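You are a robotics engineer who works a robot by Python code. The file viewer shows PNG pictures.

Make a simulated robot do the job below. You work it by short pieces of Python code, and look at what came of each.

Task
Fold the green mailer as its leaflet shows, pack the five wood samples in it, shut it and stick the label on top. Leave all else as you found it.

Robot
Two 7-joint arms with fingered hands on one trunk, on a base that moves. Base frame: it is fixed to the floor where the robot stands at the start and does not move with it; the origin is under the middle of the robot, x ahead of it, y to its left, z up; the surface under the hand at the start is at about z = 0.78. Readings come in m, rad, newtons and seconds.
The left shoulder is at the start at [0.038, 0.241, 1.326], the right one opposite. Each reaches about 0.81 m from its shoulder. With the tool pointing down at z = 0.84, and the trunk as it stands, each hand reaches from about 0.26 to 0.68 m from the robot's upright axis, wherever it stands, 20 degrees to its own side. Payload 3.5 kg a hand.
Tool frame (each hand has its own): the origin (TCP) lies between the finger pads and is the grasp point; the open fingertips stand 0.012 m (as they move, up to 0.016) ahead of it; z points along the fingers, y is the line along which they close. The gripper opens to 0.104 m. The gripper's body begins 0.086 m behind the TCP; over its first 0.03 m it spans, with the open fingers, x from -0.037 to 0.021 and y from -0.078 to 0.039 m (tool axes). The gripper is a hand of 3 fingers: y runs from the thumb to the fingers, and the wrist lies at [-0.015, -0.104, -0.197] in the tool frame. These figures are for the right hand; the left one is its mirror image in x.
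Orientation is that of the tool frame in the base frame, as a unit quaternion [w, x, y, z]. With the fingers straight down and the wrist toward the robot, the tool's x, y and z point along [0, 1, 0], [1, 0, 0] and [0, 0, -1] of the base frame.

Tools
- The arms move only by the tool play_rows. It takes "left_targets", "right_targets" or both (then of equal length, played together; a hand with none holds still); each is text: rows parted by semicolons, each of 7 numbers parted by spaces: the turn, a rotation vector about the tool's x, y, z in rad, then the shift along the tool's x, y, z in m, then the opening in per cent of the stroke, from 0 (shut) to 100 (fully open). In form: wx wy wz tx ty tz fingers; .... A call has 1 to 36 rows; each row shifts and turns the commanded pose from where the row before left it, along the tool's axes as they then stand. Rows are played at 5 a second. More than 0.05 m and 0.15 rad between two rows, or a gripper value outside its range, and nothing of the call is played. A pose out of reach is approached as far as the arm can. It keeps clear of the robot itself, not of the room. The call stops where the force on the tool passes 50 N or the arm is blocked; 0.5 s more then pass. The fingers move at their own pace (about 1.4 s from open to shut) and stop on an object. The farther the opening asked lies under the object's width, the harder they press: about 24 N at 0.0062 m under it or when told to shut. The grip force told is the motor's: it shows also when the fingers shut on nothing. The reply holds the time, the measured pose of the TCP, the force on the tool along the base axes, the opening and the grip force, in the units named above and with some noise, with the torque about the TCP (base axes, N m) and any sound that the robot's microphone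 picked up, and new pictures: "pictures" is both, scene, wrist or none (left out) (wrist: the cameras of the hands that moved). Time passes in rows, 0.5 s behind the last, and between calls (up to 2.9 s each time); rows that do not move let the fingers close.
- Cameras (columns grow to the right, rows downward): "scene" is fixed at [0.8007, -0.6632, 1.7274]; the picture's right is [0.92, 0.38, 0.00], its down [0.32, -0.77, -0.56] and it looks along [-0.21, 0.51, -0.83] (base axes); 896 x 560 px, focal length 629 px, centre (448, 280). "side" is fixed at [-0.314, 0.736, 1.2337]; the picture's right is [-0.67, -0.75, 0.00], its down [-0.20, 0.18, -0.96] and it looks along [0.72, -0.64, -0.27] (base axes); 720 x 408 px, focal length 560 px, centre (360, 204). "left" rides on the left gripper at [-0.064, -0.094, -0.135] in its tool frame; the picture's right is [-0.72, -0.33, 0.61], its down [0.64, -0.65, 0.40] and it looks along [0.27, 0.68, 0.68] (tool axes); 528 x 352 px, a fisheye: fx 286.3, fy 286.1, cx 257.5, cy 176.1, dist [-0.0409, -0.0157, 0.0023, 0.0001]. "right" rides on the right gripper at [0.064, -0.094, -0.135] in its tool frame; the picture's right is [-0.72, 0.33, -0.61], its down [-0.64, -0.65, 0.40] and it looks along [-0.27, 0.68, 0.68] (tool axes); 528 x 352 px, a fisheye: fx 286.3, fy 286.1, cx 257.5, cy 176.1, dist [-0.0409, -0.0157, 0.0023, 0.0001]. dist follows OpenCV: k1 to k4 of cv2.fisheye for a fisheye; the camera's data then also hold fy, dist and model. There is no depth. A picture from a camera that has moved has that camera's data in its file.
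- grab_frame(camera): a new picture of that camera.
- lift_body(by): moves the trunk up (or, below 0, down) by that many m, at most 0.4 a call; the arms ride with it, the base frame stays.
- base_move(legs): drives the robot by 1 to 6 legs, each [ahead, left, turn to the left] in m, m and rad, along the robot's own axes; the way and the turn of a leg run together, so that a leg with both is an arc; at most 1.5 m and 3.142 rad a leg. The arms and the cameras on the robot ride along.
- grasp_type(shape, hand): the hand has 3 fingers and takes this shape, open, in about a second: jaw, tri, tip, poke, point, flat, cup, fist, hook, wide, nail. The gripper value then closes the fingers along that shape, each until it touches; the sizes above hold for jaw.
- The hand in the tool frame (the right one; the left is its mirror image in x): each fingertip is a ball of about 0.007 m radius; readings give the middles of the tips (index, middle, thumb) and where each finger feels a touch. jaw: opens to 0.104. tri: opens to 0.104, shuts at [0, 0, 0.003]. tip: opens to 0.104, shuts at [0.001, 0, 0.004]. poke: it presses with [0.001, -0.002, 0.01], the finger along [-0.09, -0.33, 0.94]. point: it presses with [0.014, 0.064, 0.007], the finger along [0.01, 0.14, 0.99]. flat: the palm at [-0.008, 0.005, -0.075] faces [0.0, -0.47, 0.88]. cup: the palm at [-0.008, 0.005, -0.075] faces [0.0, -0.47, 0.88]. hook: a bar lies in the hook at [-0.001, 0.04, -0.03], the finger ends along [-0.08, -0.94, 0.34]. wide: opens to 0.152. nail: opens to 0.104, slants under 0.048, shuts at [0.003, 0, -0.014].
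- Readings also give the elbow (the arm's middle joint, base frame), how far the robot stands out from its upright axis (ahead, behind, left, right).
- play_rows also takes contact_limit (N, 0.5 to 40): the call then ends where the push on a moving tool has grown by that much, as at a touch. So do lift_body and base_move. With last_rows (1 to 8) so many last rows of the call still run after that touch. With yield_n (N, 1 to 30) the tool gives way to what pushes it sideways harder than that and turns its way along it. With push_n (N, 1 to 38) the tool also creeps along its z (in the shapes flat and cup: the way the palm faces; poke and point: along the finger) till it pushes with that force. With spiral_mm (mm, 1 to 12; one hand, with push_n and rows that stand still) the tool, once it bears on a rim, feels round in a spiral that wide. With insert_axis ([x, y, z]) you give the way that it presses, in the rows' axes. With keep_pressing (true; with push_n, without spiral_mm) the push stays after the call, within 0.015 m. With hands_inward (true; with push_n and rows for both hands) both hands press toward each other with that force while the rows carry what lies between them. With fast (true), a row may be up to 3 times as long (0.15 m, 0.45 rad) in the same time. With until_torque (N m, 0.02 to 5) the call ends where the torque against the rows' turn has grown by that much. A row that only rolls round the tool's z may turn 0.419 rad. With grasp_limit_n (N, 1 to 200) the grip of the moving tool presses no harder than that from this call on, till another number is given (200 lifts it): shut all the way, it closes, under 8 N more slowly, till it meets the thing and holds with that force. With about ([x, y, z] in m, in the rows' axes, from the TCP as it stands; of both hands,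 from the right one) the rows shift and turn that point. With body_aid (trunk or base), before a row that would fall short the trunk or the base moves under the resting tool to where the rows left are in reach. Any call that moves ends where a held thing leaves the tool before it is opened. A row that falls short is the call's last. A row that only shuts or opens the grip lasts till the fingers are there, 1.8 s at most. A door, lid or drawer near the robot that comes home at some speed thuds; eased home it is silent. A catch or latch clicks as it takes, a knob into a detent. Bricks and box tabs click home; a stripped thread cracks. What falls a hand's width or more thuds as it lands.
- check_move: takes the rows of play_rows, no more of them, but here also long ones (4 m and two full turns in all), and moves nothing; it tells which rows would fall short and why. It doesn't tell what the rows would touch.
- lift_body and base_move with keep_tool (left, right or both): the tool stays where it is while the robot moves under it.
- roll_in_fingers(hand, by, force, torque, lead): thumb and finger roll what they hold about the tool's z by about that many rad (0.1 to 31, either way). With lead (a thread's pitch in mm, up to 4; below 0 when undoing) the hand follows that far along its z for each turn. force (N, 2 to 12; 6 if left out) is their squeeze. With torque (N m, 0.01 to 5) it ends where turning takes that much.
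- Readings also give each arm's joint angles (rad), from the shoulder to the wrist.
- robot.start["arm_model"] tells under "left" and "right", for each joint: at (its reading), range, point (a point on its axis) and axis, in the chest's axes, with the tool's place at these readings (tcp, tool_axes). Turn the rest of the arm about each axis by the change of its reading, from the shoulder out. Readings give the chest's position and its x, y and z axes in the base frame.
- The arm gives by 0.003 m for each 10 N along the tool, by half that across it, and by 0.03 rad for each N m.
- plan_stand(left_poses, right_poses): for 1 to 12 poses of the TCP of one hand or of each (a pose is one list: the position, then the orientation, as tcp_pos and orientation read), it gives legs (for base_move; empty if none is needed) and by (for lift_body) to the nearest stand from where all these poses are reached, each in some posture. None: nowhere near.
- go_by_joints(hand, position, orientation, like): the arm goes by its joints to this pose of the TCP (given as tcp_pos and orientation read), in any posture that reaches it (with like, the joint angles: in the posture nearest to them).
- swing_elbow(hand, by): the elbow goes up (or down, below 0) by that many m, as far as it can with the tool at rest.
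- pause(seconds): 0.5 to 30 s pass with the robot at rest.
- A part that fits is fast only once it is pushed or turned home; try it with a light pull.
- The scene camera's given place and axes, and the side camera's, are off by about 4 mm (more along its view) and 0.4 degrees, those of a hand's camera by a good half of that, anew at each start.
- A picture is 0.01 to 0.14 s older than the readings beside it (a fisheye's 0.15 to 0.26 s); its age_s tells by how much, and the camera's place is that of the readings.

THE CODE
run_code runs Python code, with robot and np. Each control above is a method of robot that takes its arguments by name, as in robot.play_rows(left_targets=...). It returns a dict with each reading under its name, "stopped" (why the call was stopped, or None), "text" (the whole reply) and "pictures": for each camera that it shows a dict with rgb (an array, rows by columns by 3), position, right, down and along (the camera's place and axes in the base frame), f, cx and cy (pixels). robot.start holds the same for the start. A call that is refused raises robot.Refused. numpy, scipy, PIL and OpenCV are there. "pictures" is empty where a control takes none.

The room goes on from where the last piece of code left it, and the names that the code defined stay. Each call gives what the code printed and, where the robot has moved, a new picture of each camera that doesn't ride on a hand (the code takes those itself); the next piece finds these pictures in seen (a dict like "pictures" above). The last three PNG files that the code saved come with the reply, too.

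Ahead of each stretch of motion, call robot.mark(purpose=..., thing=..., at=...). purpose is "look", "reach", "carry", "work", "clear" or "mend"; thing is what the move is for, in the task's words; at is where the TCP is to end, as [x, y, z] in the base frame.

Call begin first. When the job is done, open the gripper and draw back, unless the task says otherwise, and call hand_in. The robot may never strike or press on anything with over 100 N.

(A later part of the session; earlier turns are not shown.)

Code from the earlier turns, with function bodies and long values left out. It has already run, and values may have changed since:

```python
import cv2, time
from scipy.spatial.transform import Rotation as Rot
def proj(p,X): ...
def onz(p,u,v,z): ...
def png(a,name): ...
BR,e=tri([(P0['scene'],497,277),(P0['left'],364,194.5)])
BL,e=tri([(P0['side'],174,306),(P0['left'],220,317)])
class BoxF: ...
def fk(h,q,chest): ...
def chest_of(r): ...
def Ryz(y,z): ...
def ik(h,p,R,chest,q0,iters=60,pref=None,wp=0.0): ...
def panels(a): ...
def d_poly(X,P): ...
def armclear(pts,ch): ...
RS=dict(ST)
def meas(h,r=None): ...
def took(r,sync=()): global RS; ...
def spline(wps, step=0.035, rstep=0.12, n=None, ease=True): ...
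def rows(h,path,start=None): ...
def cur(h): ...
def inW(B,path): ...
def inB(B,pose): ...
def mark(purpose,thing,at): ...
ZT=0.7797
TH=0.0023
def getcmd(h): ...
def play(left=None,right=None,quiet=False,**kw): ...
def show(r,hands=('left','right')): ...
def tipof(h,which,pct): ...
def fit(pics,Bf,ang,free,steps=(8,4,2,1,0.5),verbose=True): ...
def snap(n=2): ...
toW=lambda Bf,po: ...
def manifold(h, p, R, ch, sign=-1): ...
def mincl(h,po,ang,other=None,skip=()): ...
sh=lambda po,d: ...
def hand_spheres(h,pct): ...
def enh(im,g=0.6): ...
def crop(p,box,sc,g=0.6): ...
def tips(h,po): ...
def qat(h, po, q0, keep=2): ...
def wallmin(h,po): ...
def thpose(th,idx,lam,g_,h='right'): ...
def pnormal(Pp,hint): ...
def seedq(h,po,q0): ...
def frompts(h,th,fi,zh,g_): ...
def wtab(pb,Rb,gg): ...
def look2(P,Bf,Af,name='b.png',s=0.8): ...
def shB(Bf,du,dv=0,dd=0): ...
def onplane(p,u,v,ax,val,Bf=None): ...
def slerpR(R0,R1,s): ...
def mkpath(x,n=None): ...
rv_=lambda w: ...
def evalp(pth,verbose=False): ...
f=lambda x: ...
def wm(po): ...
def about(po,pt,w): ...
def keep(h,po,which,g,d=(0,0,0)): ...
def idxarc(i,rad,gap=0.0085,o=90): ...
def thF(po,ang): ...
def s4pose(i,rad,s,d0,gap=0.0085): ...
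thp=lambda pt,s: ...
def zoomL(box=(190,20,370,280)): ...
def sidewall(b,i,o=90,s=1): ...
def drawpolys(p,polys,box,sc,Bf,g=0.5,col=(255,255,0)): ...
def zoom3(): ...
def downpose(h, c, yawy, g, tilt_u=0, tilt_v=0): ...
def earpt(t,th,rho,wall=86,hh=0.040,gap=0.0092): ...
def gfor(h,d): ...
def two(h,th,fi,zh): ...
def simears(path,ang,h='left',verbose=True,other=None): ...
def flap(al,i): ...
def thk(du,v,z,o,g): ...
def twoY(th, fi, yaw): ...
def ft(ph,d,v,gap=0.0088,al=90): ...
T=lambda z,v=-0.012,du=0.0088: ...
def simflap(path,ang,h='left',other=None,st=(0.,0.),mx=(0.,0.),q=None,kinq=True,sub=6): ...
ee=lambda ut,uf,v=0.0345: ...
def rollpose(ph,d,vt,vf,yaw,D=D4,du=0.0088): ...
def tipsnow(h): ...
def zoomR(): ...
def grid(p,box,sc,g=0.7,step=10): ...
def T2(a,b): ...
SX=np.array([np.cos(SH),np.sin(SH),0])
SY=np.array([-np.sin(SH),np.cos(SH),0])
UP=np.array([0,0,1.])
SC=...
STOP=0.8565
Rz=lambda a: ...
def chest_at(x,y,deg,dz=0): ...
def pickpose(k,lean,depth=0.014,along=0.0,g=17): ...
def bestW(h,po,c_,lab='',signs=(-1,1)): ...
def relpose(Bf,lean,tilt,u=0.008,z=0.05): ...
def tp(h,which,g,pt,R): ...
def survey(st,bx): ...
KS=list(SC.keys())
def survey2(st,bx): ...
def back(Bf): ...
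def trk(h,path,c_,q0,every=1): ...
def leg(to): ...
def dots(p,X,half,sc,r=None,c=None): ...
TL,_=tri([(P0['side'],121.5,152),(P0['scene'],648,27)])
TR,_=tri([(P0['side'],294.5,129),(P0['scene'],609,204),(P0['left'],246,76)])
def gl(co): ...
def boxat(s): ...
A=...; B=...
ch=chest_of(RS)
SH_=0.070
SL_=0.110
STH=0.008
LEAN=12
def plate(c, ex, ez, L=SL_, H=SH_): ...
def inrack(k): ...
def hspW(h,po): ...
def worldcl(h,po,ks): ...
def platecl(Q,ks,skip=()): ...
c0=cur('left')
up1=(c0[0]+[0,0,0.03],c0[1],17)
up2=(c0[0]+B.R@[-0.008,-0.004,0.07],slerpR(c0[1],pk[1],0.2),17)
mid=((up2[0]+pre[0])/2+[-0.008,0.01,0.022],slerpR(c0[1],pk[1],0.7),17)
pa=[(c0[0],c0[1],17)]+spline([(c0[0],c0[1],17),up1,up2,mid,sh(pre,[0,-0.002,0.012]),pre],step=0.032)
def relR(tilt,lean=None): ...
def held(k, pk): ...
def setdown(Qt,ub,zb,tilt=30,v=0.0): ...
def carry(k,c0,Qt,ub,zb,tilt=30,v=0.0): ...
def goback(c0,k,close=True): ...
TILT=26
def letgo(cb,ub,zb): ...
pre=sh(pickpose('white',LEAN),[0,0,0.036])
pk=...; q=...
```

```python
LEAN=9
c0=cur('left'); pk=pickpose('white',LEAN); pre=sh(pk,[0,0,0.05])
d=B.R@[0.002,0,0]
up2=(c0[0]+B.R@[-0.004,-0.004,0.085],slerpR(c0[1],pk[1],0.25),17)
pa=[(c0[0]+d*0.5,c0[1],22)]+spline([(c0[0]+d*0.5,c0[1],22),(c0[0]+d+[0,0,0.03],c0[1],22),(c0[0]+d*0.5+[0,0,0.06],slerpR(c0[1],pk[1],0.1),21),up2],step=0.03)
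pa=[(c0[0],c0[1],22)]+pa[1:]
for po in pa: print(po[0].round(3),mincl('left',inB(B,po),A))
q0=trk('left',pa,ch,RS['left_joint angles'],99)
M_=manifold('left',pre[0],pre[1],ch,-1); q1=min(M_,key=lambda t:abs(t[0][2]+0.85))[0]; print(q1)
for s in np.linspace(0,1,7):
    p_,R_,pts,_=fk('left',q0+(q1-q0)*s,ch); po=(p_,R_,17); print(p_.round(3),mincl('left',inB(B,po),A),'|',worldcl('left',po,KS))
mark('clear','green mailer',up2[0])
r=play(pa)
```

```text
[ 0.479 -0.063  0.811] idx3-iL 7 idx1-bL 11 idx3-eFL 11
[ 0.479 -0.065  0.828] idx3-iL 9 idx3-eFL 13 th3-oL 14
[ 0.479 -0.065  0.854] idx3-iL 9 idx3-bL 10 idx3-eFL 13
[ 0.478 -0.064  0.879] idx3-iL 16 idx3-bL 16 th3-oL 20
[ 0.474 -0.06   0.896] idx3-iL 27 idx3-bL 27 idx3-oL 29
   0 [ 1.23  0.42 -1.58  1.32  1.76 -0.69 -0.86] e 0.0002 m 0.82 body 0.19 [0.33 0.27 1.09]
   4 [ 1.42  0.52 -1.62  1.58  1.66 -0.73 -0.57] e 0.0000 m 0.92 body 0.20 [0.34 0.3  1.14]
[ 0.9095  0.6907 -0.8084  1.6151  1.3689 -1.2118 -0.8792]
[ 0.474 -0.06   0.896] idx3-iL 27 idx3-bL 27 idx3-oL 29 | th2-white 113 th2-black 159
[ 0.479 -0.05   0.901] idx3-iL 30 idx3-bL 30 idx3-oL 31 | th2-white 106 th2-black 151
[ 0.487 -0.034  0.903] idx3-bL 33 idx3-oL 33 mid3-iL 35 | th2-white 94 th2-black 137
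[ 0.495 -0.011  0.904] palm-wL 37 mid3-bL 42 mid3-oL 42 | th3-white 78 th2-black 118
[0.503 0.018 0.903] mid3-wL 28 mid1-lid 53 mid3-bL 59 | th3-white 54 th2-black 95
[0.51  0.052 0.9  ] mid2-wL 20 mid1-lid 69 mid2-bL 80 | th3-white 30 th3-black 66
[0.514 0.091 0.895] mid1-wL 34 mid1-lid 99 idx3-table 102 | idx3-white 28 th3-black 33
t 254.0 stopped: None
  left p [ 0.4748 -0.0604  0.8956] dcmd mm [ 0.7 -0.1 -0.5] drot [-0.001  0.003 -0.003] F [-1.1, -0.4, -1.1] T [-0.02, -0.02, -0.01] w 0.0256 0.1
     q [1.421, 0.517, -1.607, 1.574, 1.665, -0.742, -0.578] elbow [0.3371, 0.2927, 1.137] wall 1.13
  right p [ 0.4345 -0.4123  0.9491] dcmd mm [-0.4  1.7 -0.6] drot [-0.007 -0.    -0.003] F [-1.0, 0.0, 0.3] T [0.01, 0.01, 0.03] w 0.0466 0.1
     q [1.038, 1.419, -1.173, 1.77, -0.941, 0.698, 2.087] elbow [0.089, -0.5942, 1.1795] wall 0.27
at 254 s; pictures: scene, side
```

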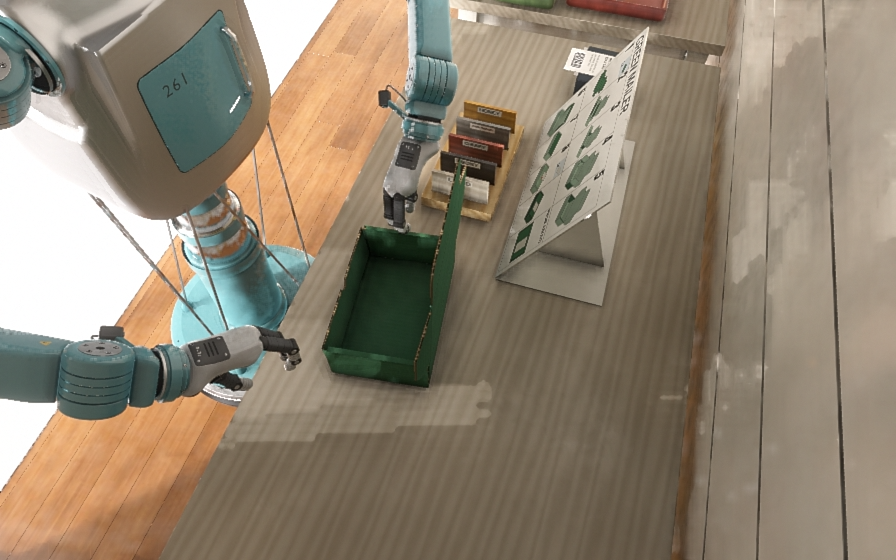

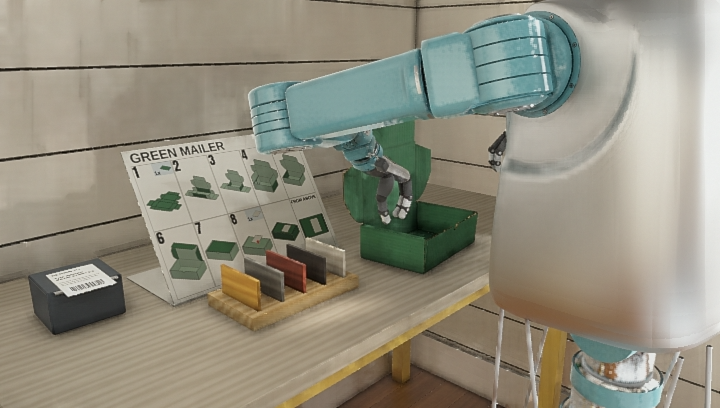

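```python
P=snap(); B,A=fit(list(P.values()),B,A,['x','y','yaw','B','lid','tuck','wL','wR'],(2,1,0.5))
def R2q(R): x=Rot.from_matrix(R).as_quat(); return [float(x[3]),float(x[0]),float(x[1]),float(x[2])]
pre=sh(pk,[-0.008,0,0.048])
mark('reach','white wood sample',pk[0])
r=took(robot.go_by_joints(hand='left',position=[float(x) for x in pre[0]],orientation=R2q(pre[1]),like=[float(x) for x in q1])); getcmd('left'); getcmd('right'); ch=chest_of(RS); show(r)
P=snap()
W0=BoxF(0,0,90,0); print(W0.R)
def drawW(p,polys,box,sc,g=0.7):
    im=np.ascontiguousarray(enh(cv2.resize(p['rgb'][box[1]:box[3],box[0]:box[2]],None,fx=sc,fy=sc,interpolation=cv2.INTER_CUBIC),g))
    for Pp in polys:
        Q=np.concatenate([np.linspace(Pp[i],Pp[(i+1)%len(Pp)],8) for i in range(len(Pp))]); uv=proj(p,Q)
        if (uv[:,0]>-900).all(): cv2.polylines(im,[(((uv-box[:2]+0.5)*sc-0.5)*16).astype(np.int32)],True,(0,255,255),1,cv2.LINE_AA,4)
    return im
def topface(k): c=np.array([*SC[k],STOP]); return np.array([c+a*SX*SL_/2+b*SY*STH/2 for a,b in((-1,-1),(1,-1),(1,1),(-1,1))])
png(drawW(P['left'],[topface(k) for k in KS],(0,0,528,352),3),'a.png')
png(drawW(P['side'],[topface(k) for k in KS],(200,170,400,330),6),'b.png')
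```

```text
fit [ 0.5096 -0.1838] 11.8 shift mm 1.0 1.0 {'B': 88.5, 'wR': 6.0, 'F': 84, 'eFR': 92, 'eBR': 91, 'oR': 90, 'iR': 180, 'lid': -0.8, 'tuck': 1.0, 'wL': 2.5, 'eBL': 90, 'eFL': 90, 'oL': 90, 'iL': 180} cost 2842
t 255.9 stopped: None
  left p [0.5055 0.0905 0.8939] dcmd mm [-0.5 -0.5  0.3] drot [-0.002  0.001 -0.003] F [0.7, 0.3, -0.3] T [-0.01, 0.0, 0.0] w 0.0257 0.0
     q [0.892, 0.71, -0.813, 1.646, 1.372, -1.199, -0.871] elbow [0.2544, 0.3558, 1.0526] wall 1.20
  right p [ 0.435  -0.4142  0.9476] dcmd mm [ 0.5 -0.5 -2.6] drot [-0.007 -0.001 -0.003] F [0.5, -0.4, 0.3] T [-0.04, 0.02, -0.03] w 0.0466 0.2
     q [1.035, 1.415, -1.175, 1.766, -0.939, 0.696, 2.084] elbow [0.089, -0.5942, 1.1795] wall 0.27
[[ 1.  0.  0.]
 [-0.  1.  0.]
 [ 0.  0.  1.]]
at 256 s; pictures: scene, side, a.png, b.png
```

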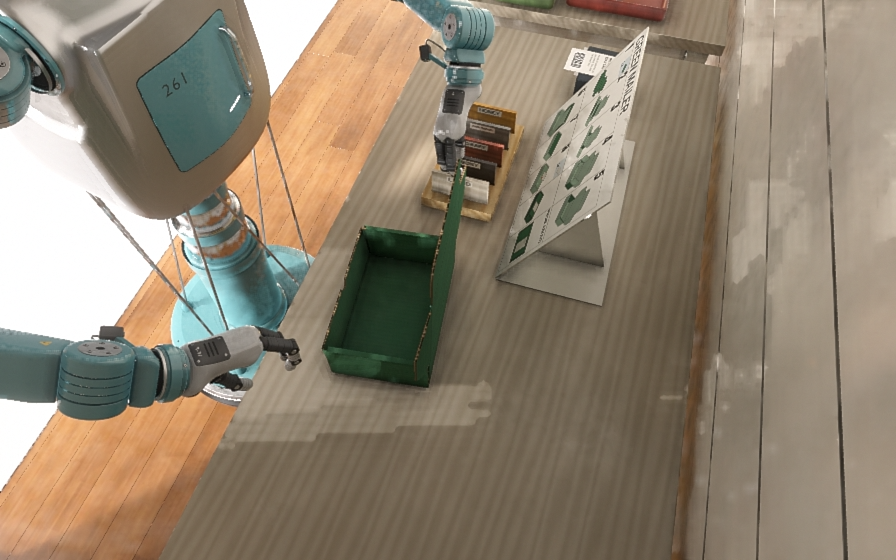

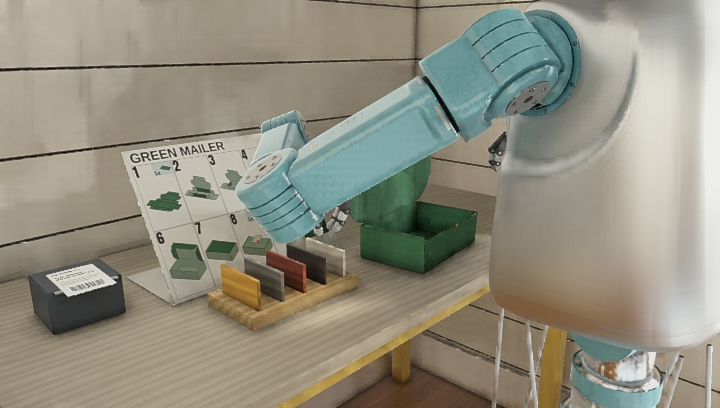

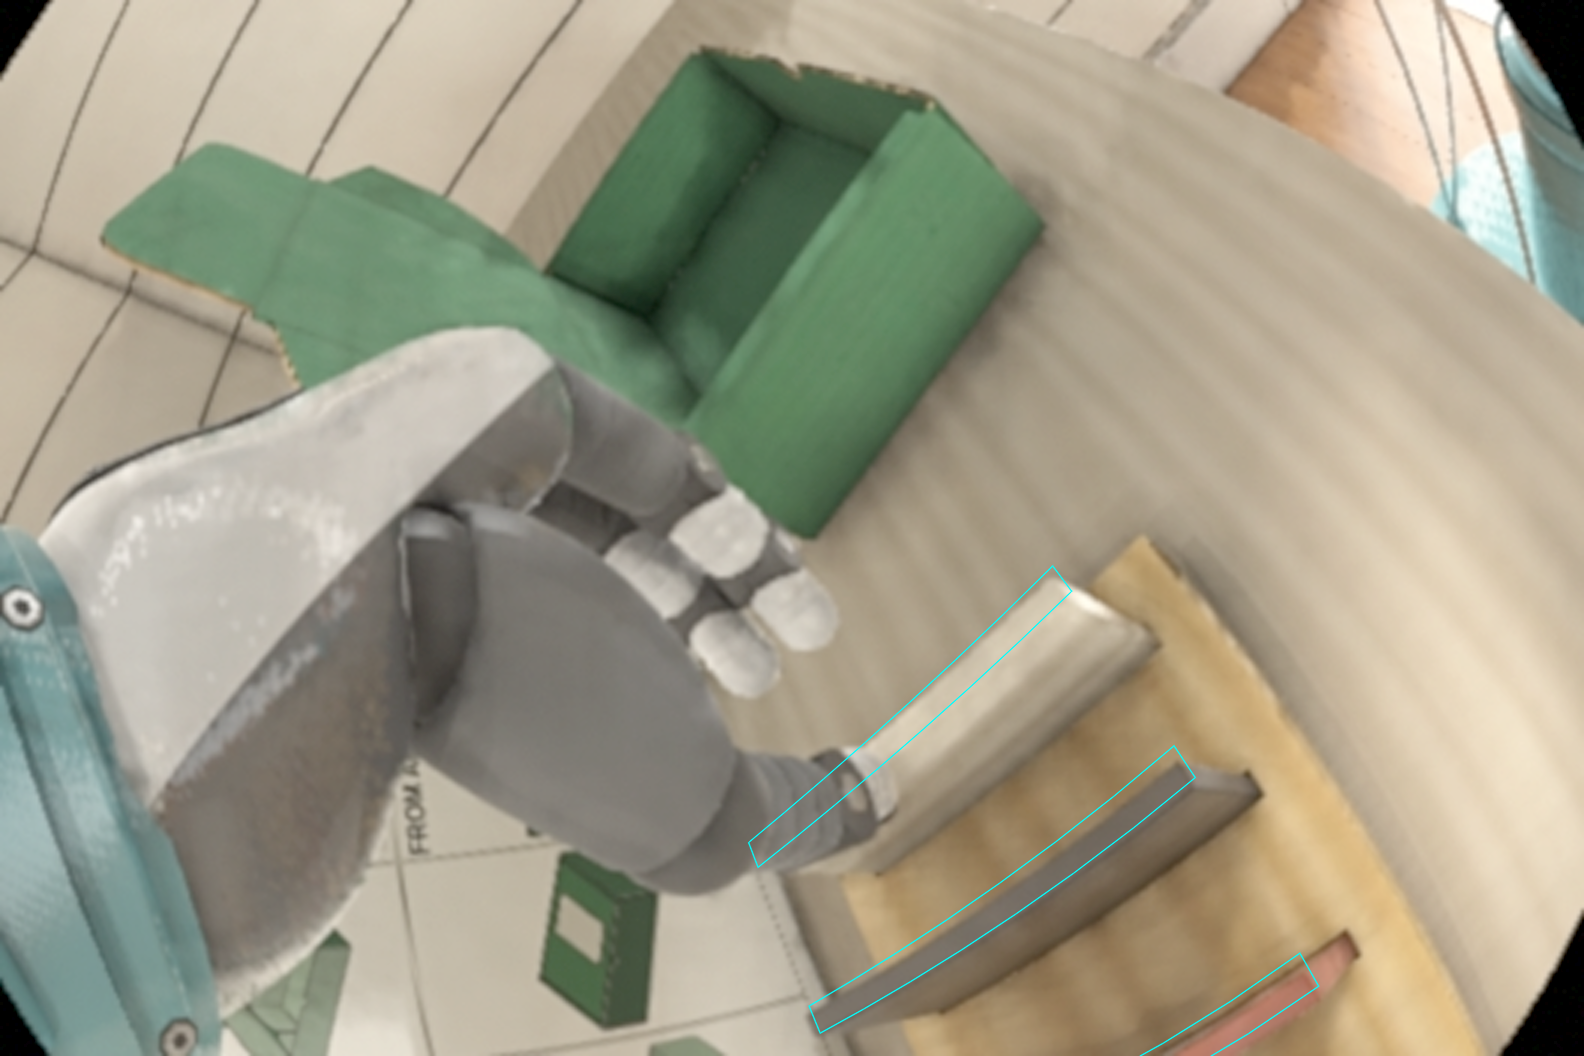

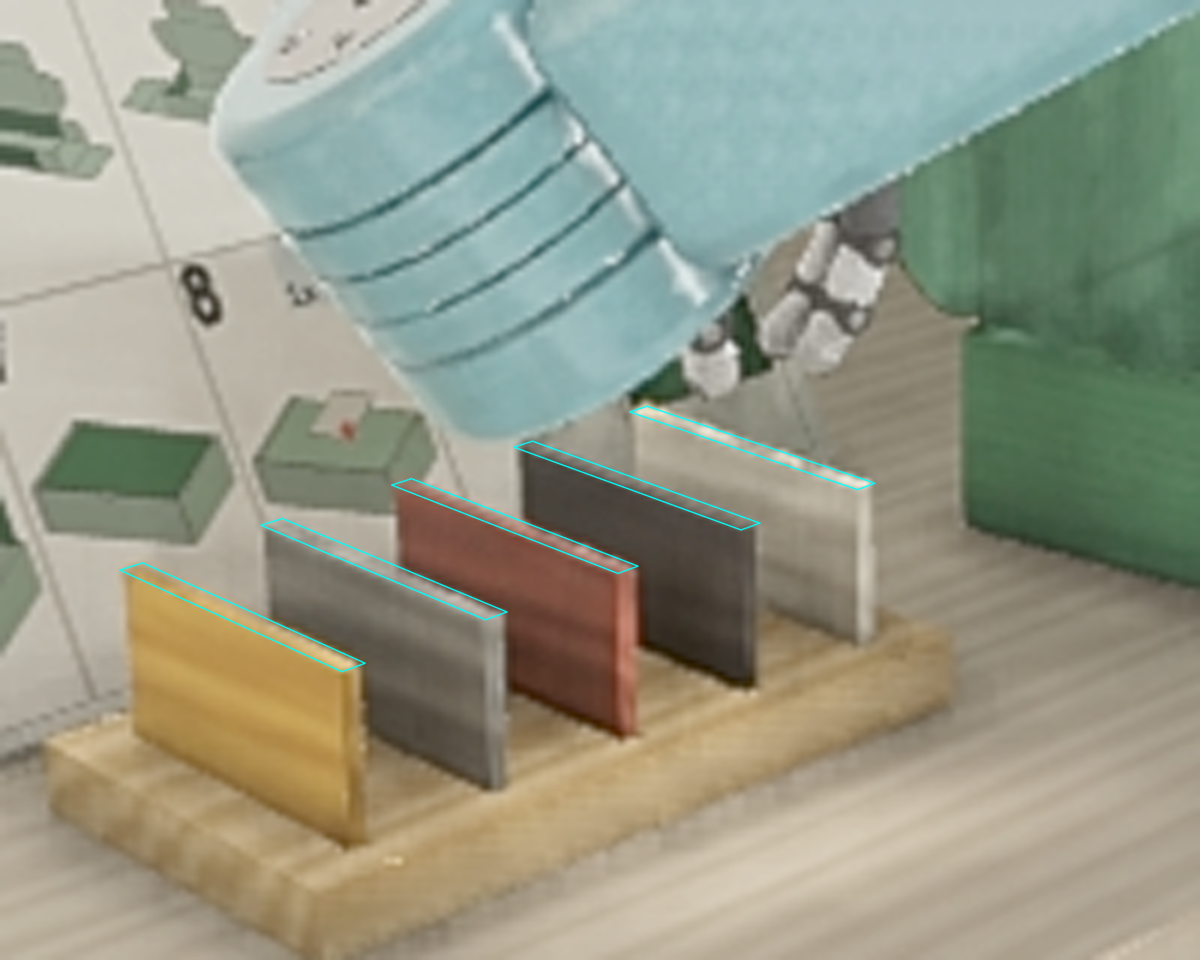

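```python
for k in KS: SC[k]=(SC[k][0],SC[k][1]+0.002)
pk=pickpose('white',LEAN)
pa=spline([cur('left'),sh(pk,[0,0,0.022]),pk],step=0.02)+[(pk[0],pk[1],0)]
mark('reach','white wood sample',pk[0])
r=play(pa,grasp_limit_n=15); print(RS['left_fingertips'])
```

```text
t 258.6 stopped: None
  left p [0.5132 0.0923 0.8449] dcmd mm [-0.6 -1.  -0.6] drot [-0.002  0.001 -0.003] F [0.3, 0.0, -0.1] T [0.01, 0.01, -0.02] w 0.0042 15.1
     q [0.841, 0.661, -0.834, 1.515, 1.356, -1.122, -0.99] elbow [0.2533, 0.3432, 1.0392] wall 1.19
  right p [ 0.4351 -0.414   0.9478] dcmd mm [ 0.6 -0.3 -2.4] drot [-0.007 -0.001 -0.003] F [0.2, -0.3, -0.2] T [0.02, 0.01, -0.02] w 0.0466 0.1
     q [1.035, 1.415, -1.175, 1.766, -0.939, 0.696, 2.084] elbow [0.089, -0.5942, 1.1795] wall 0.27
  * left_touch : [[-0.0058, 0.0026, 0.0037], [0.0119, 0.0016, 0.0039], [0.0, -0.0043, 0.0018]]
     rel [array([ 0.6, -2.5,  0.9]), array([ 1.1, -5.8,  0. ]), array([ 0.2,  5.7, -0.7])]
[[-0.0064, 0.0051, 0.0028], [0.0108, 0.0074, 0.0039], [-0.0002, -0.01, 0.0025]]
at 259 s; pictures: scene, side
```

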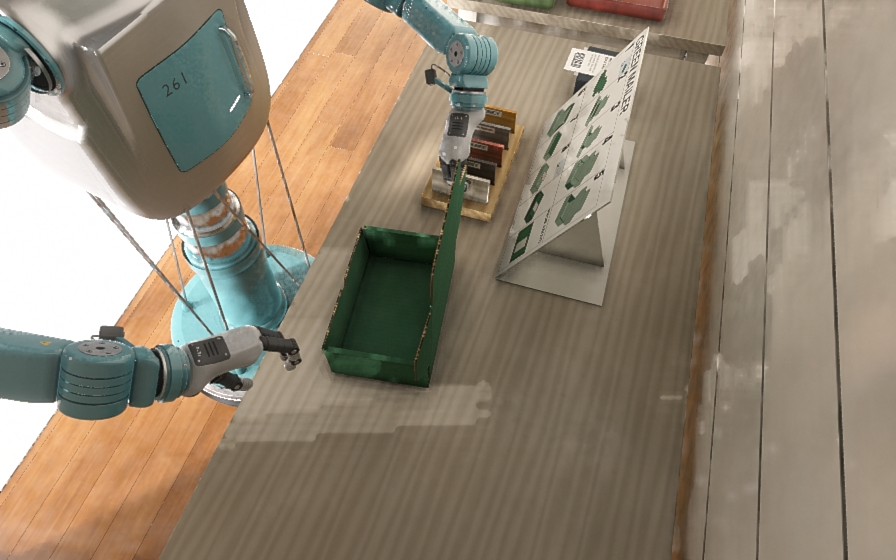

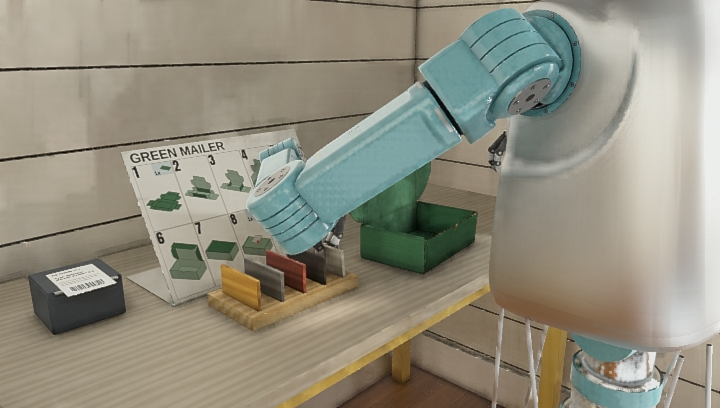

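```python
STH=0.007
def carry(k,c0,Qt,ub,zb,tilt=30,v=0.0,extra=0.0):
    e=setdown(Qt,ub,zb,tilt,v); cb=inB(B,c0); zc=0.079+0.014+(SH_-0.014)+0.003+extra
    w=[c0,sh(c0,[0,0,0.028]),(c0[0]+[-0.012,-0.004,0.07],c0[1],0),
       toW(B,(np.array([-0.195,v-0.004,zc+0.004]),slerpR(cb[1],relR(0),0.8),0)),
       toW(B,(np.array([-0.075,v,zc-0.002]),relR(tilt*0.55),0)),
       toW(B,(e[0]+[-0.012,0,0.04 if zb<0.03 else 0.028],relR(tilt*0.92),0)),toW(B,e)]
    return spline(w,step=0.036)
Qt=held('white',(*meas('left'),0)); ub,zb=0.044,TH+0.0015
p1=carry('white',cur('left'),Qt,ub,zb+0.016,TILT,extra=0.005)
for po in p1: print('   c',inB(B,po)[0].round(3),mincl('left',inB(B,(po[0],po[1],5)),A),'|',platecl(po[0]+Qt@po[1].T,KS[1:]))
ck=robot.check_move(left_targets=rows('left',p1))['text']; print(ck)
mark('carry','white wood sample',toW(B,setdown(Qt,ub,zb,TILT))[0])
if ck.startswith('every row'):
    r=play(p1)
    P=snap(); pm_,Rm_=meas('left'); Q=pm_+Qt@Rm_.T
    ims=[drawW(P['left'],[Q],(200,60,500,352),3),drawW(P['right'],[Q],(60,0,300,234),4)[:876,:900]]
    png(np.concatenate(ims,1),'a.png'); png(drawW(P['scene'],[Q],(320,220,480,400),6),'b.png')
```

```text
c [-0.27   0.061  0.086] mid1-wL 46 idx3-table 72 mid1-bL 104 | black 42 red 91
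   c [-0.27   0.059  0.108] mid1-wL 43 idx3-table 94 mid1-lid 107 | black 42 wL 88
   c [-0.269  0.051  0.132] mid1-wL 47 mid1-lid 109 idx3-table 118 | black 44 wL 83
   c [-0.262  0.038  0.145] mid1-wL 49 mid1-lid 106 mid1-tuck 117 | black 52 wL 75
   c [-0.237  0.017  0.155] mid1-wL 54 mid1-lid 95 mid1-tuck 105 | wL 51 black 79
   c [-0.203 -0.002  0.161] mid3-wL 65 mid1-lid 86 mid1-tuck 93 | wL 31 bL 78
   c [-0.169 -0.007  0.161] mid3-wL 69 idx3-bL 75 idx3-oL 75 | wL 26 bL 45
   c [-0.132 -0.005  0.159] idx3-bL 67 idx3-iL 67 idx3-oL 67 | bL 18 oL 18
   c [-0.095 -0.001  0.157] th3-iL 64 th3-bL 64 th3-oL 65 | lid 22 wL 28
   c [-0.062 -0.     0.153] flange-tuck 63 mid3-lid 64 flange-wL 65 | lid 21 B 27
   c [-0.029 -0.     0.143] flange-tuck 56 flange-lid 57 flange-wL 58 | lid 21 B 23
   c [-0.004 -0.001  0.128] flange-lid 55 flange-tuck 55 flange-wL 56 | B 21 lid 21
   c [ 0.011 -0.001  0.114] wrist-wL 54 flange-lid 55 flange-tuck 56 | B 21 lid 21
   c [ 0.018 -0.001  0.096] wrist-wL 48 flange-lid 54 flange-tuck 58 | B 20 lid 21
   c [ 0.022 -0.001  0.074] wrist-wL 45 cam-oL 50 cam-bL 50 | floor 15 B 20
every row is in reach
left fingertips at the last pose, as now bent (base frame): [[0.509, -0.214, 0.853], [0.525, -0.211, 0.855], [0.511, -0.198, 0.848]]
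t 262.0 stopped: None
  left p [ 0.5131 -0.2058  0.8537] dcmd mm [ 0.1  0.2 -0.3] drot [ 0.001 -0.002 -0.002] F [-0.7, -0.2, -0.4] T [0.0, 0.0, 0.0] w 0.0038 15.5
     q [0.819, 0.075, -0.944, 1.227, 1.141, -0.614, -0.787] elbow [0.2697, 0.175, 0.9918] wall 1.02
  right p [ 0.4351 -0.4141  0.9478] dcmd mm [ 0.6 -0.4 -2.4] drot [-0.007 -0.001 -0.003] F [-0.5, -0.7, -0.2] T [0.02, 0.0, 0.02] w 0.0466 0.0
     q [1.035, 1.417, -1.175, 1.766, -0.941, 0.696, 2.086] elbow [0.089, -0.5942, 1.1795] wall 0.27
  * left_touch : [[-0.0056, 0.0019, 0.0033], [0.0103, 0.0023, 0.0046], [-0.0002, -0.0043, 0.0017]]
     rel [array([ 0.4, -5.4, -0.9]), array([-0.5, -3.7, -0.1]), array([ 0.5,  5.5, -0.3])]
at 262 s; pictures: scene, side, a.png, b.png
```

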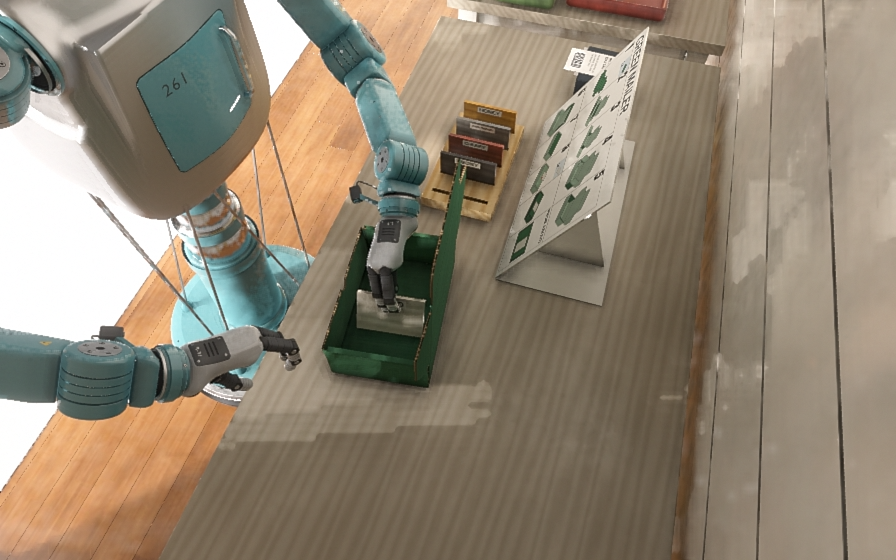

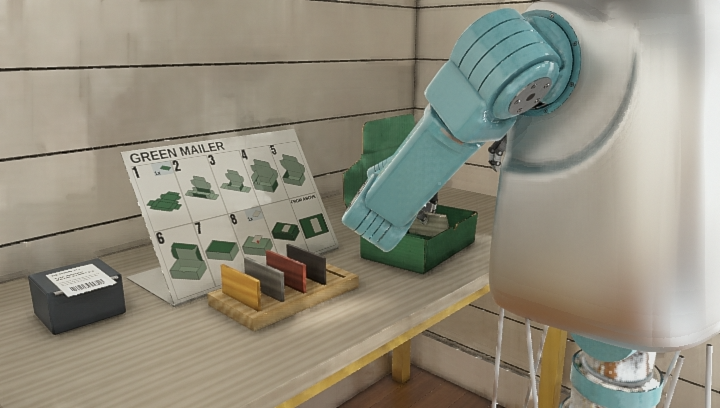

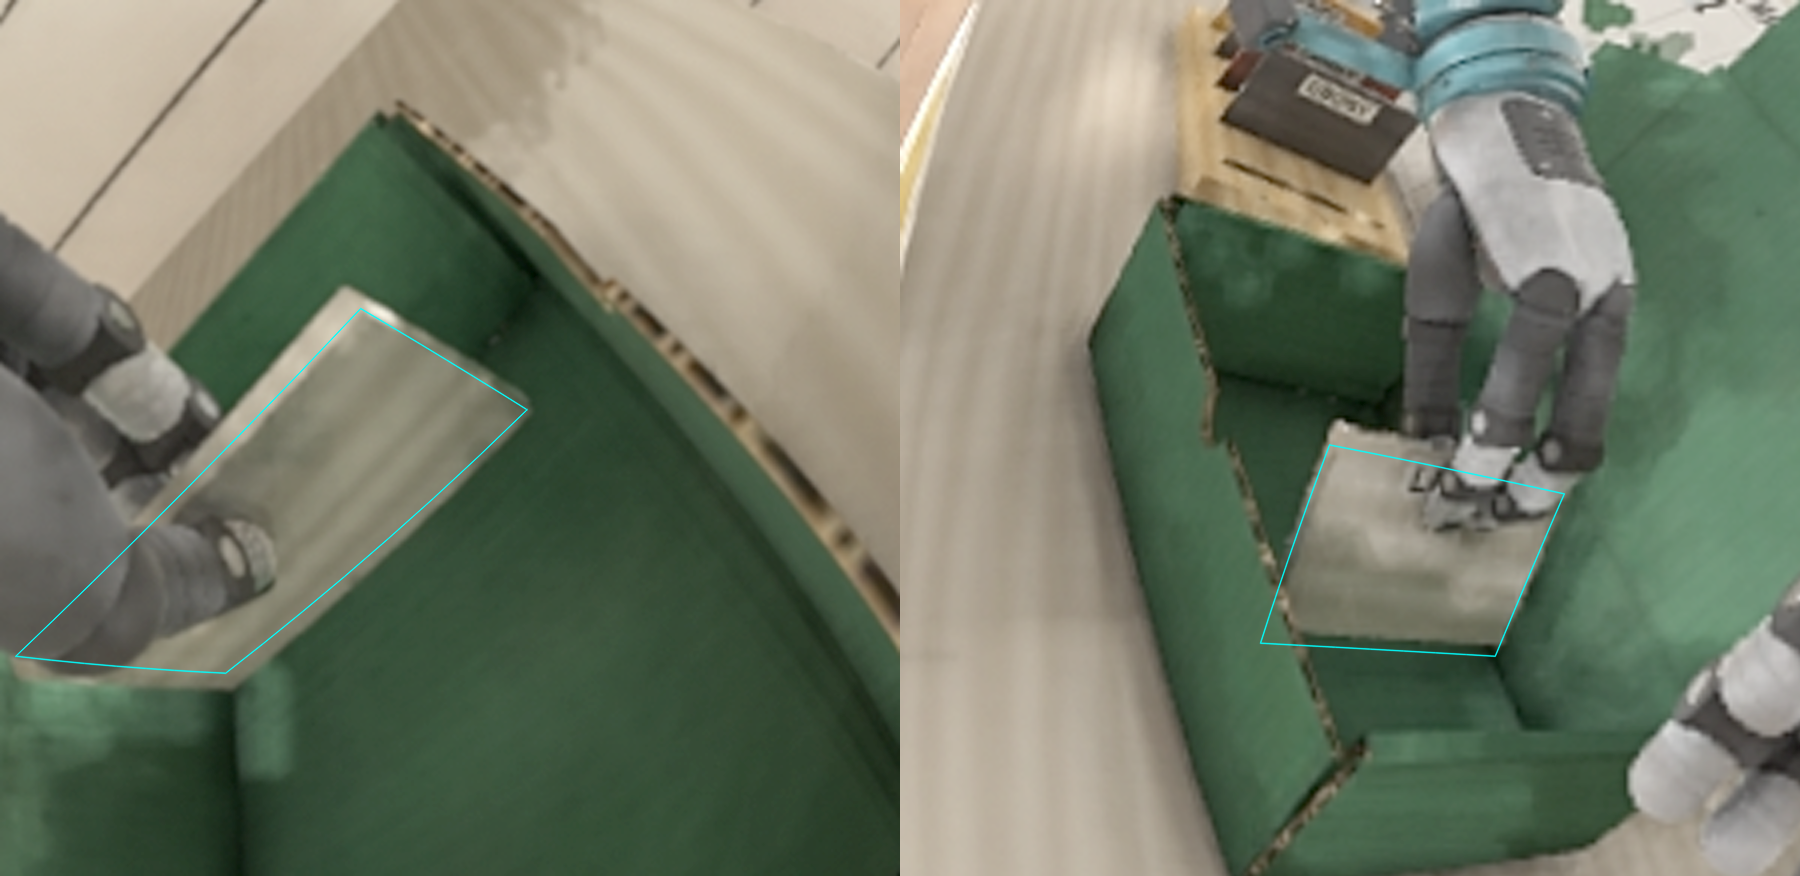

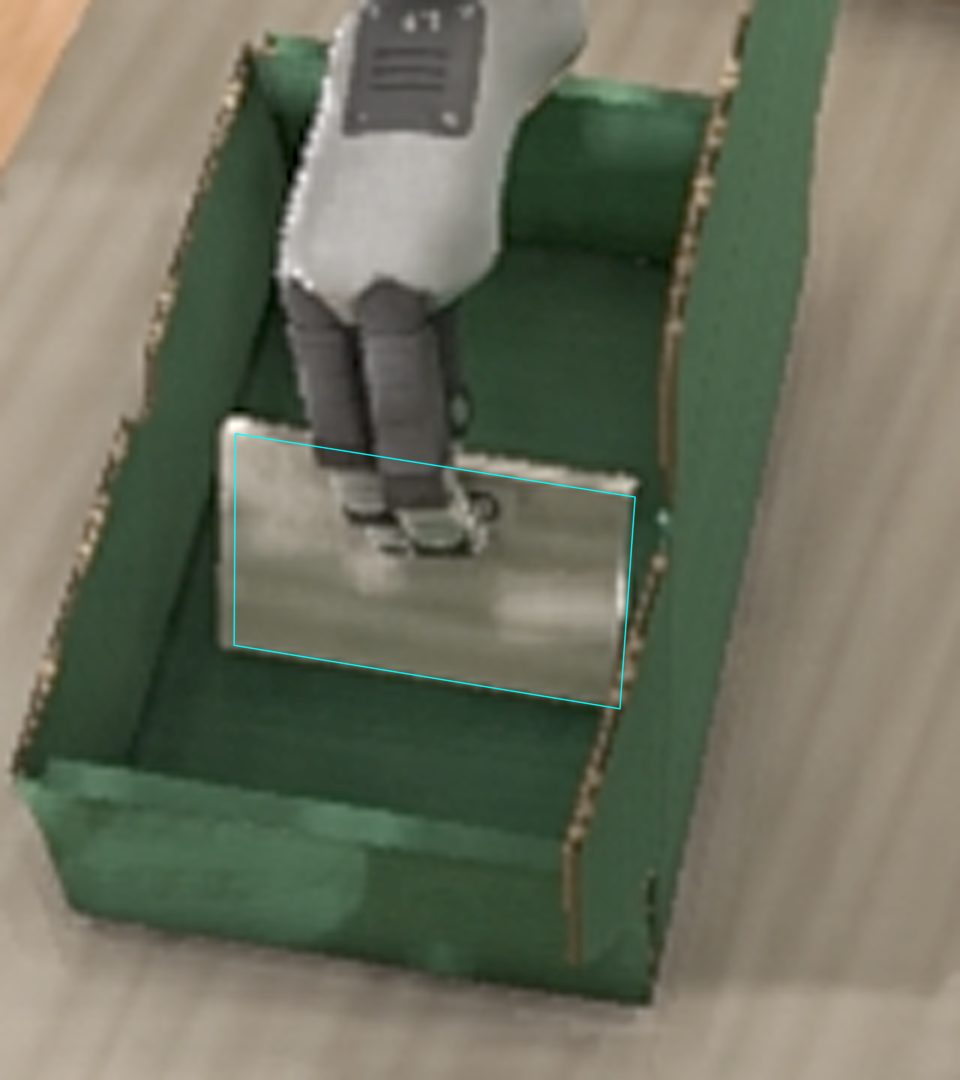

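```python
e=toW(B,setdown(Qt,ub,zb,TILT)); c0=cur('left')
dn=[((c0[0]*0.4+e[0]*0.6),e[1],0),e]
lg=inW(B,letgo(inB(B,e),ub,zb))
def goback(c0,k):
    cb=inB(B,c0); pk=pickpose(k,LEAN); pre=sh(pk,[0,0,0.036]); pb=inB(B,pre)
    w=[c0,toW(B,(cb[0]+[-0.012,0,0.03 if cb[0][2]<0.06 else 0.018],relR(18),38)),toW(B,(np.array([-0.06,cb[0][1]-0.002,0.122]),relR(11),28)),
       toW(B,(np.array([-0.19,0.002,0.128]),slerpR(relR(4),pb[1],0.6),19)),sh(pre,[-0.002,-0.004,0.008]),sh(pk,[0,0,0.02]),pk]
    return spline(w,step=0.036)
p2=goback(lg[-1],'black'); print(len(p2))
for po in lg+p2: print('   r',inB(B,po)[0].round(3),'%.0f'%po[2],mincl('left',inB(B,po),A),'|',worldcl('left',po,KS[1:]))
mark('carry','white wood sample',e[0])
r=play(dn+lg+p2[:2])
P=snap(); png(np.concatenate([crop(P['left'],(200,60,500,352),3),crop(P['right'],(60,0,300,234),4)[:876,:900]],1),'a.png')
```

```text
15
   r [ 0.02  -0.001  0.059] 12 cam-oL 34 cam-F 35 cam-bL 35 | wrist-black 145 flange-leaflet 172
   r [ 0.017 -0.002  0.055] 21 th3-floor 30 cam-oL 31 cam-F 32 | wrist-black 141 flange-leaflet 170
   r [ 0.015 -0.001  0.049] 30 th3-floor 21 th3-table 24 cam-oL 26 | wrist-black 136 flange-leaflet 167
   r [ 0.013 -0.001  0.042] 38 th3-floor 12 th3-table 14 cam-oL 22 | wrist-black 134 flange-leaflet 164
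   r [ 0.003 -0.001  0.038] 42 th3-floor 9 th3-table 11 flange-iL 24 | wrist-black 131 th3-leaflet 163
   r [-0.004 -0.001  0.057] 40 th3-floor 31 th3-table 33 th1-iL 39 | wrist-black 148 th3-leaflet 163
   r [-0.014 -0.002  0.076] 37 th2-iL 43 th2-bL 43 th1-oL 48 | wrist-black 164 th3-leaflet 165
   r [-0.029 -0.002  0.098] 34 th2-iL 40 th2-bL 40 th2-oL 46 | th3-leaflet 170 wrist-black 180
   r [-0.049 -0.003  0.118] 30 th3-bL 40 th3-iL 40 th3-oL 45 | th3-leaflet 177 wrist-black 194
   r [-0.075 -0.004  0.124] 27 th3-iL 30 th3-bL 30 th3-oL 33 | th3-leaflet 179 wrist-black 195
   r [-0.108 -0.004  0.126] 24 th3-bL 33 th3-oL 33 th3-iL 36 | th2-black 178 mid3-leaflet 178
   r [-0.146 -0.003  0.127] 22 idx3-bL 36 idx3-oL 36 idx3-iL 36 | th2-black 146 mid3-leaflet 177
   r [-0.184  0.001  0.128] 19 idx3-bL 51 idx3-oL 51 idx3-iL 55 | th2-black 115 th2-red 159
   r [-0.22   0.012  0.127] 19 mid2-wL 54 mid2-bL 76 mid2-oL 76 | th3-black 84 th2-red 126
   r [-0.258  0.03   0.125] 18 mid1-wL 50 mid1-lid 101 mid2-bL 104 | th3-black 50 th3-red 92
   r [-0.288  0.047  0.12 ] 18 mid1-wL 60 idx3-table 107 mid1-lid 122 | th3-black 30 th3-red 62
   r [-0.308  0.06   0.115] 17 mid1-wL 74 idx3-table 101 mid1-lid 139 | th3-black 25 th3-red 42
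   r [-0.317  0.066  0.108] 17 mid1-wL 81 idx3-table 94 mid1-lid 147 | th3-black 23 th3-red 30
   r [-0.32   0.068  0.086] 17 idx3-table 72 mid1-wL 86 mid1-bL 145 | idx3-black 10 th3-red 17
   r [-0.32   0.068  0.066] 17 idx3-table 52 mid1-wL 91 mid1-bL 141 | th2-red 6 idx3-black 9
t 264.5 stopped: None
  left p [ 0.5052 -0.1694  0.8556] dcmd mm [-0.   1.4 -0.3] drot [ 0.004 -0.001  0.   ] F [-0.2, -0.9, -0.7] T [-0.02, 0.03, 0.05] w 0.0541 0.1
     q [0.846, 0.152, -0.969, 1.363, 0.984, -0.785, -0.578] elbow [0.2753, 0.1962, 0.9992] wall 1.04
  right p [ 0.435  -0.414   0.9477] dcmd mm [ 0.5 -0.3 -2.5] drot [-0.007 -0.001 -0.003] F [-0.3, 0.0, -0.4] T [-0.02, -0.01, -0.01] w 0.0466 0.0
     q [1.035, 1.415, -1.175, 1.766, -0.939, 0.696, 2.084] elbow [0.089, -0.5942, 1.1795] wall 0.27
at 264 s; pictures: scene, side, a.png
```

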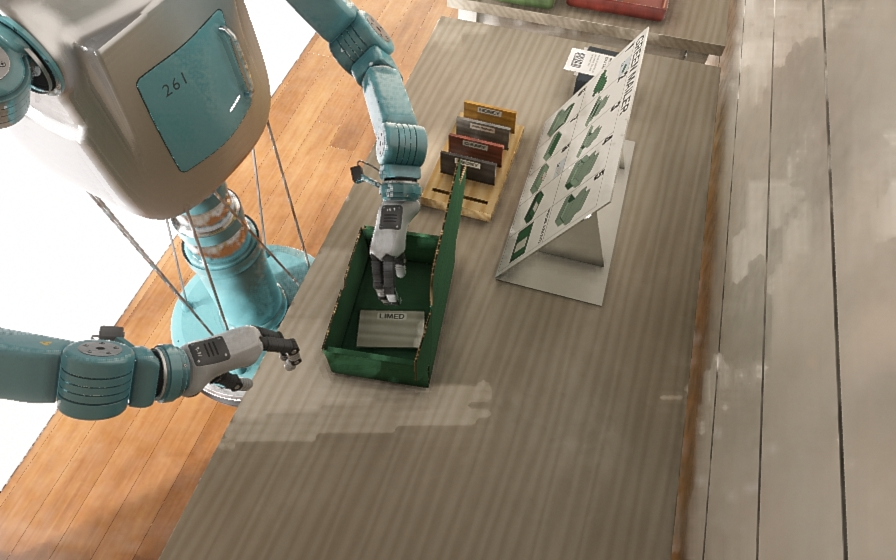

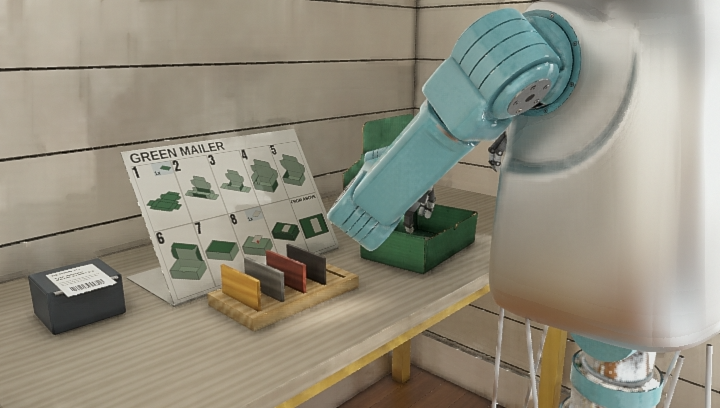

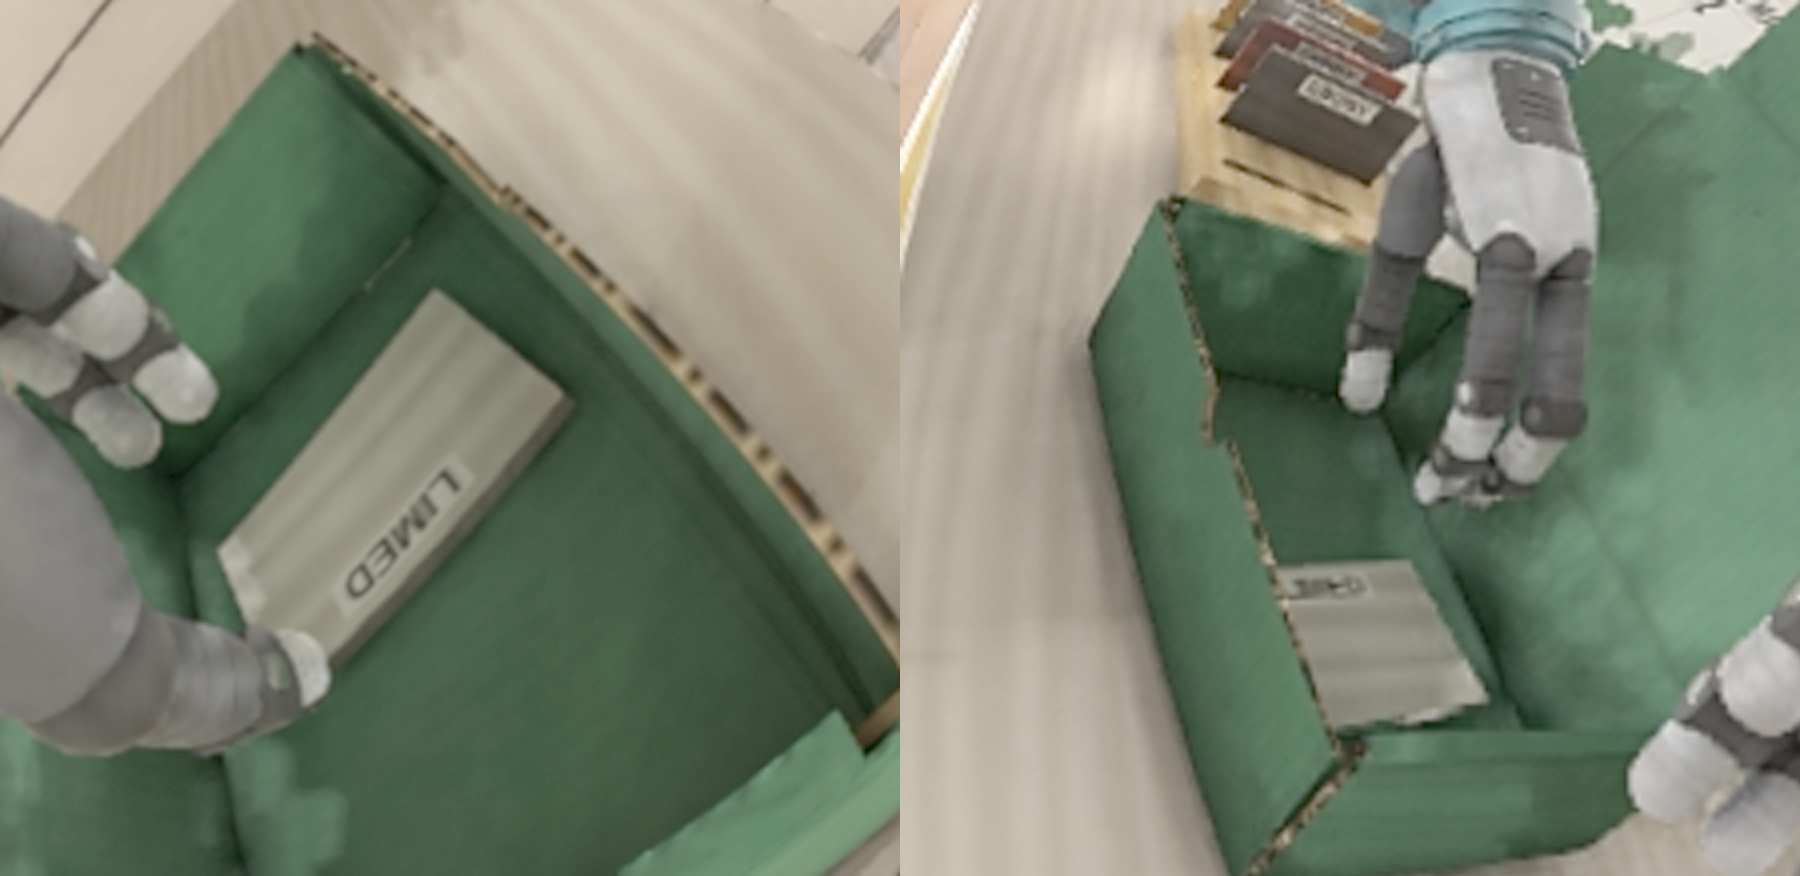

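```python
z=ZT+TH+STH
for u,v in [(436,290),(573,398),(219,550)]: print(B.B(onz(P['left'],200+(u+0.5)/3-0.5,60+(v+0.5)/3-0.5,z)).round(4))
for u,v in [(1411,560),(1487,703)]: print('r',B.B(onz(P['right'],60+(u-900+0.5)/4-0.5,(v+0.5)/4-0.5,z)).round(4))
def floorview(p,z,sc=3000):
    a,b=np.meshgrid(np.arange(-0.135,0.135,1/sc),np.arange(0.095,-0.095,-1/sc)); X=B.W(np.stack([a,b,a*0+z],-1).reshape(-1,3)); uv=proj(p,X).astype(np.float32).reshape(*a.shape,2)
    im=np.ascontiguousarray(enh(cv2.remap(p['rgb'],uv[...,0],uv[...,1],cv2.INTER_CUBIC),0.6))
    for x in np.arange(-0.12,0.121,0.02): c=int((x+0.135)*sc); cv2.line(im,(c,0),(c,im.shape[0]),(255,255,0) if abs(x)<1e-6 else (120,120,160),1); cv2.putText(im,'%d'%round(x*1e3),(c+2,12),0,0.4,(255,255,255),1)
    for y in np.arange(-0.08,0.081,0.02): c=int((0.095-y)*sc); cv2.line(im,(0,c),(im.shape[1],c),(255,255,0) if abs(y)<1e-6 else (120,120,160),1); cv2.putText(im,'%d'%round(y*1e3),(2,c-2),0,0.4,(255,255,255),1)
    return im
png(np.concatenate([floorview(P[c],TH+STH) for c in('scene','left')],1),'a.png')
```

```text
[ 0.0727 -0.0525  0.0093]
[ 0.0016 -0.0652  0.0093]
[0.0561 0.0555 0.0093]
r [-0.0101  0.0455  0.0093]
r [0.0612 0.0529 0.0093]
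at 264 s; pictures: a.png
```

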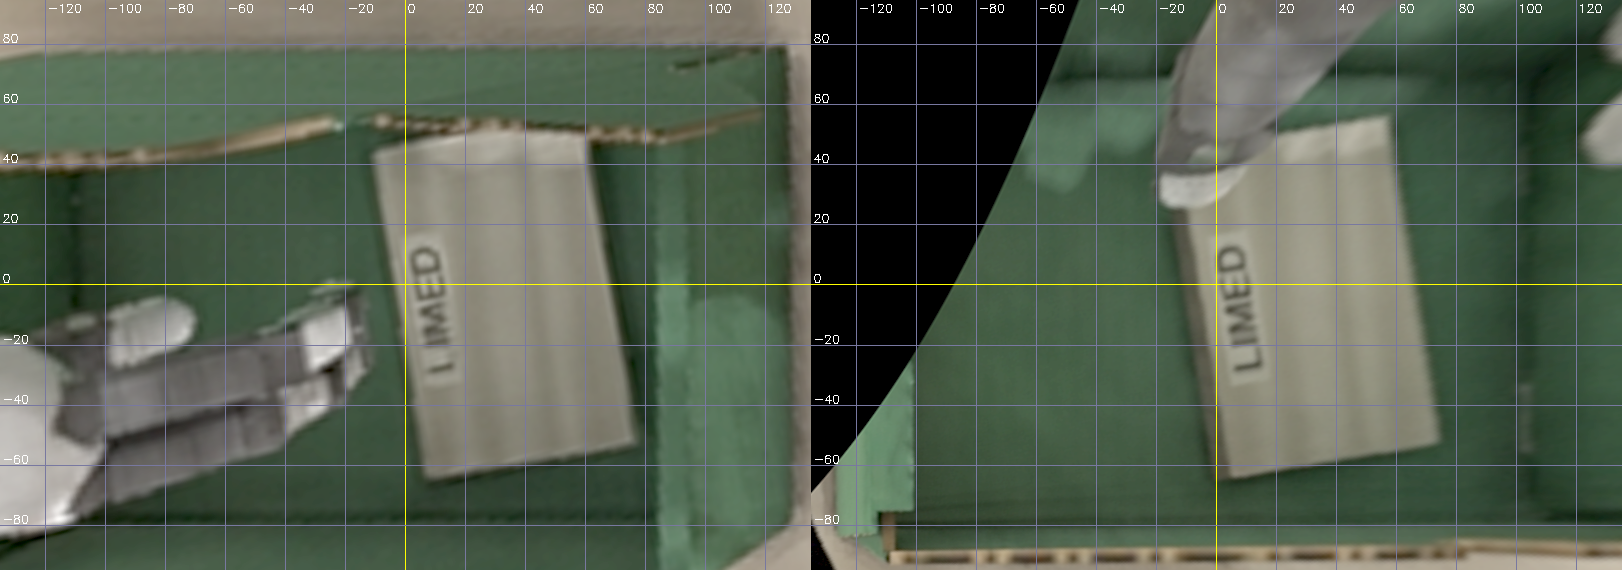

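```python
pk=pickpose('black',LEAN)
mark('reach','black wood sample',pk[0])
r=play(p2[2:]+[(pk[0],pk[1],0)]); print(RS['left_fingertips'])
```

```text
t 269.1 stopped: None
  left p [0.51   0.1425 0.8453] dcmd mm [-0.7 -0.5 -0.2] drot [-0.003 -0.001  0.001] F [-0.2, -2.1, -0.4] T [-0.06, 0.01, -0.01] w 0.0 14.5
     q [0.794, 0.764, -0.778, 1.522, 1.442, -1.129, -1.089] elbow [0.2339, 0.3703, 1.0477] wall 1.22
  right p [ 0.4349 -0.4143  0.9478] dcmd mm [ 0.4 -0.6 -2.4] drot [-0.007 -0.001 -0.003] F [-0.7, 0.5, 1.2] T [0.03, -0.02, -0.03] w 0.0466 0.0
     q [1.035, 1.415, -1.175, 1.766, -0.939, 0.696, 2.084] elbow [0.089, -0.5942, 1.1795] wall 0.27
  * left_touch : [[-0.0038, 0.001, 0.0053], [0.011, 0.0013, 0.0049], [0.0008, -0.0063, 0.0025]]
     rel [array([ 0.2, -4.8,  0.5]), array([ 0.3, -4.6,  1.5]), array([-0.8,  4.2, -0.2])]
[[-0.004, 0.0058, 0.0048], [0.0107, 0.0059, 0.0034], [0.0016, -0.0105, 0.0027]]
at 269 s; pictures: scene, side
```

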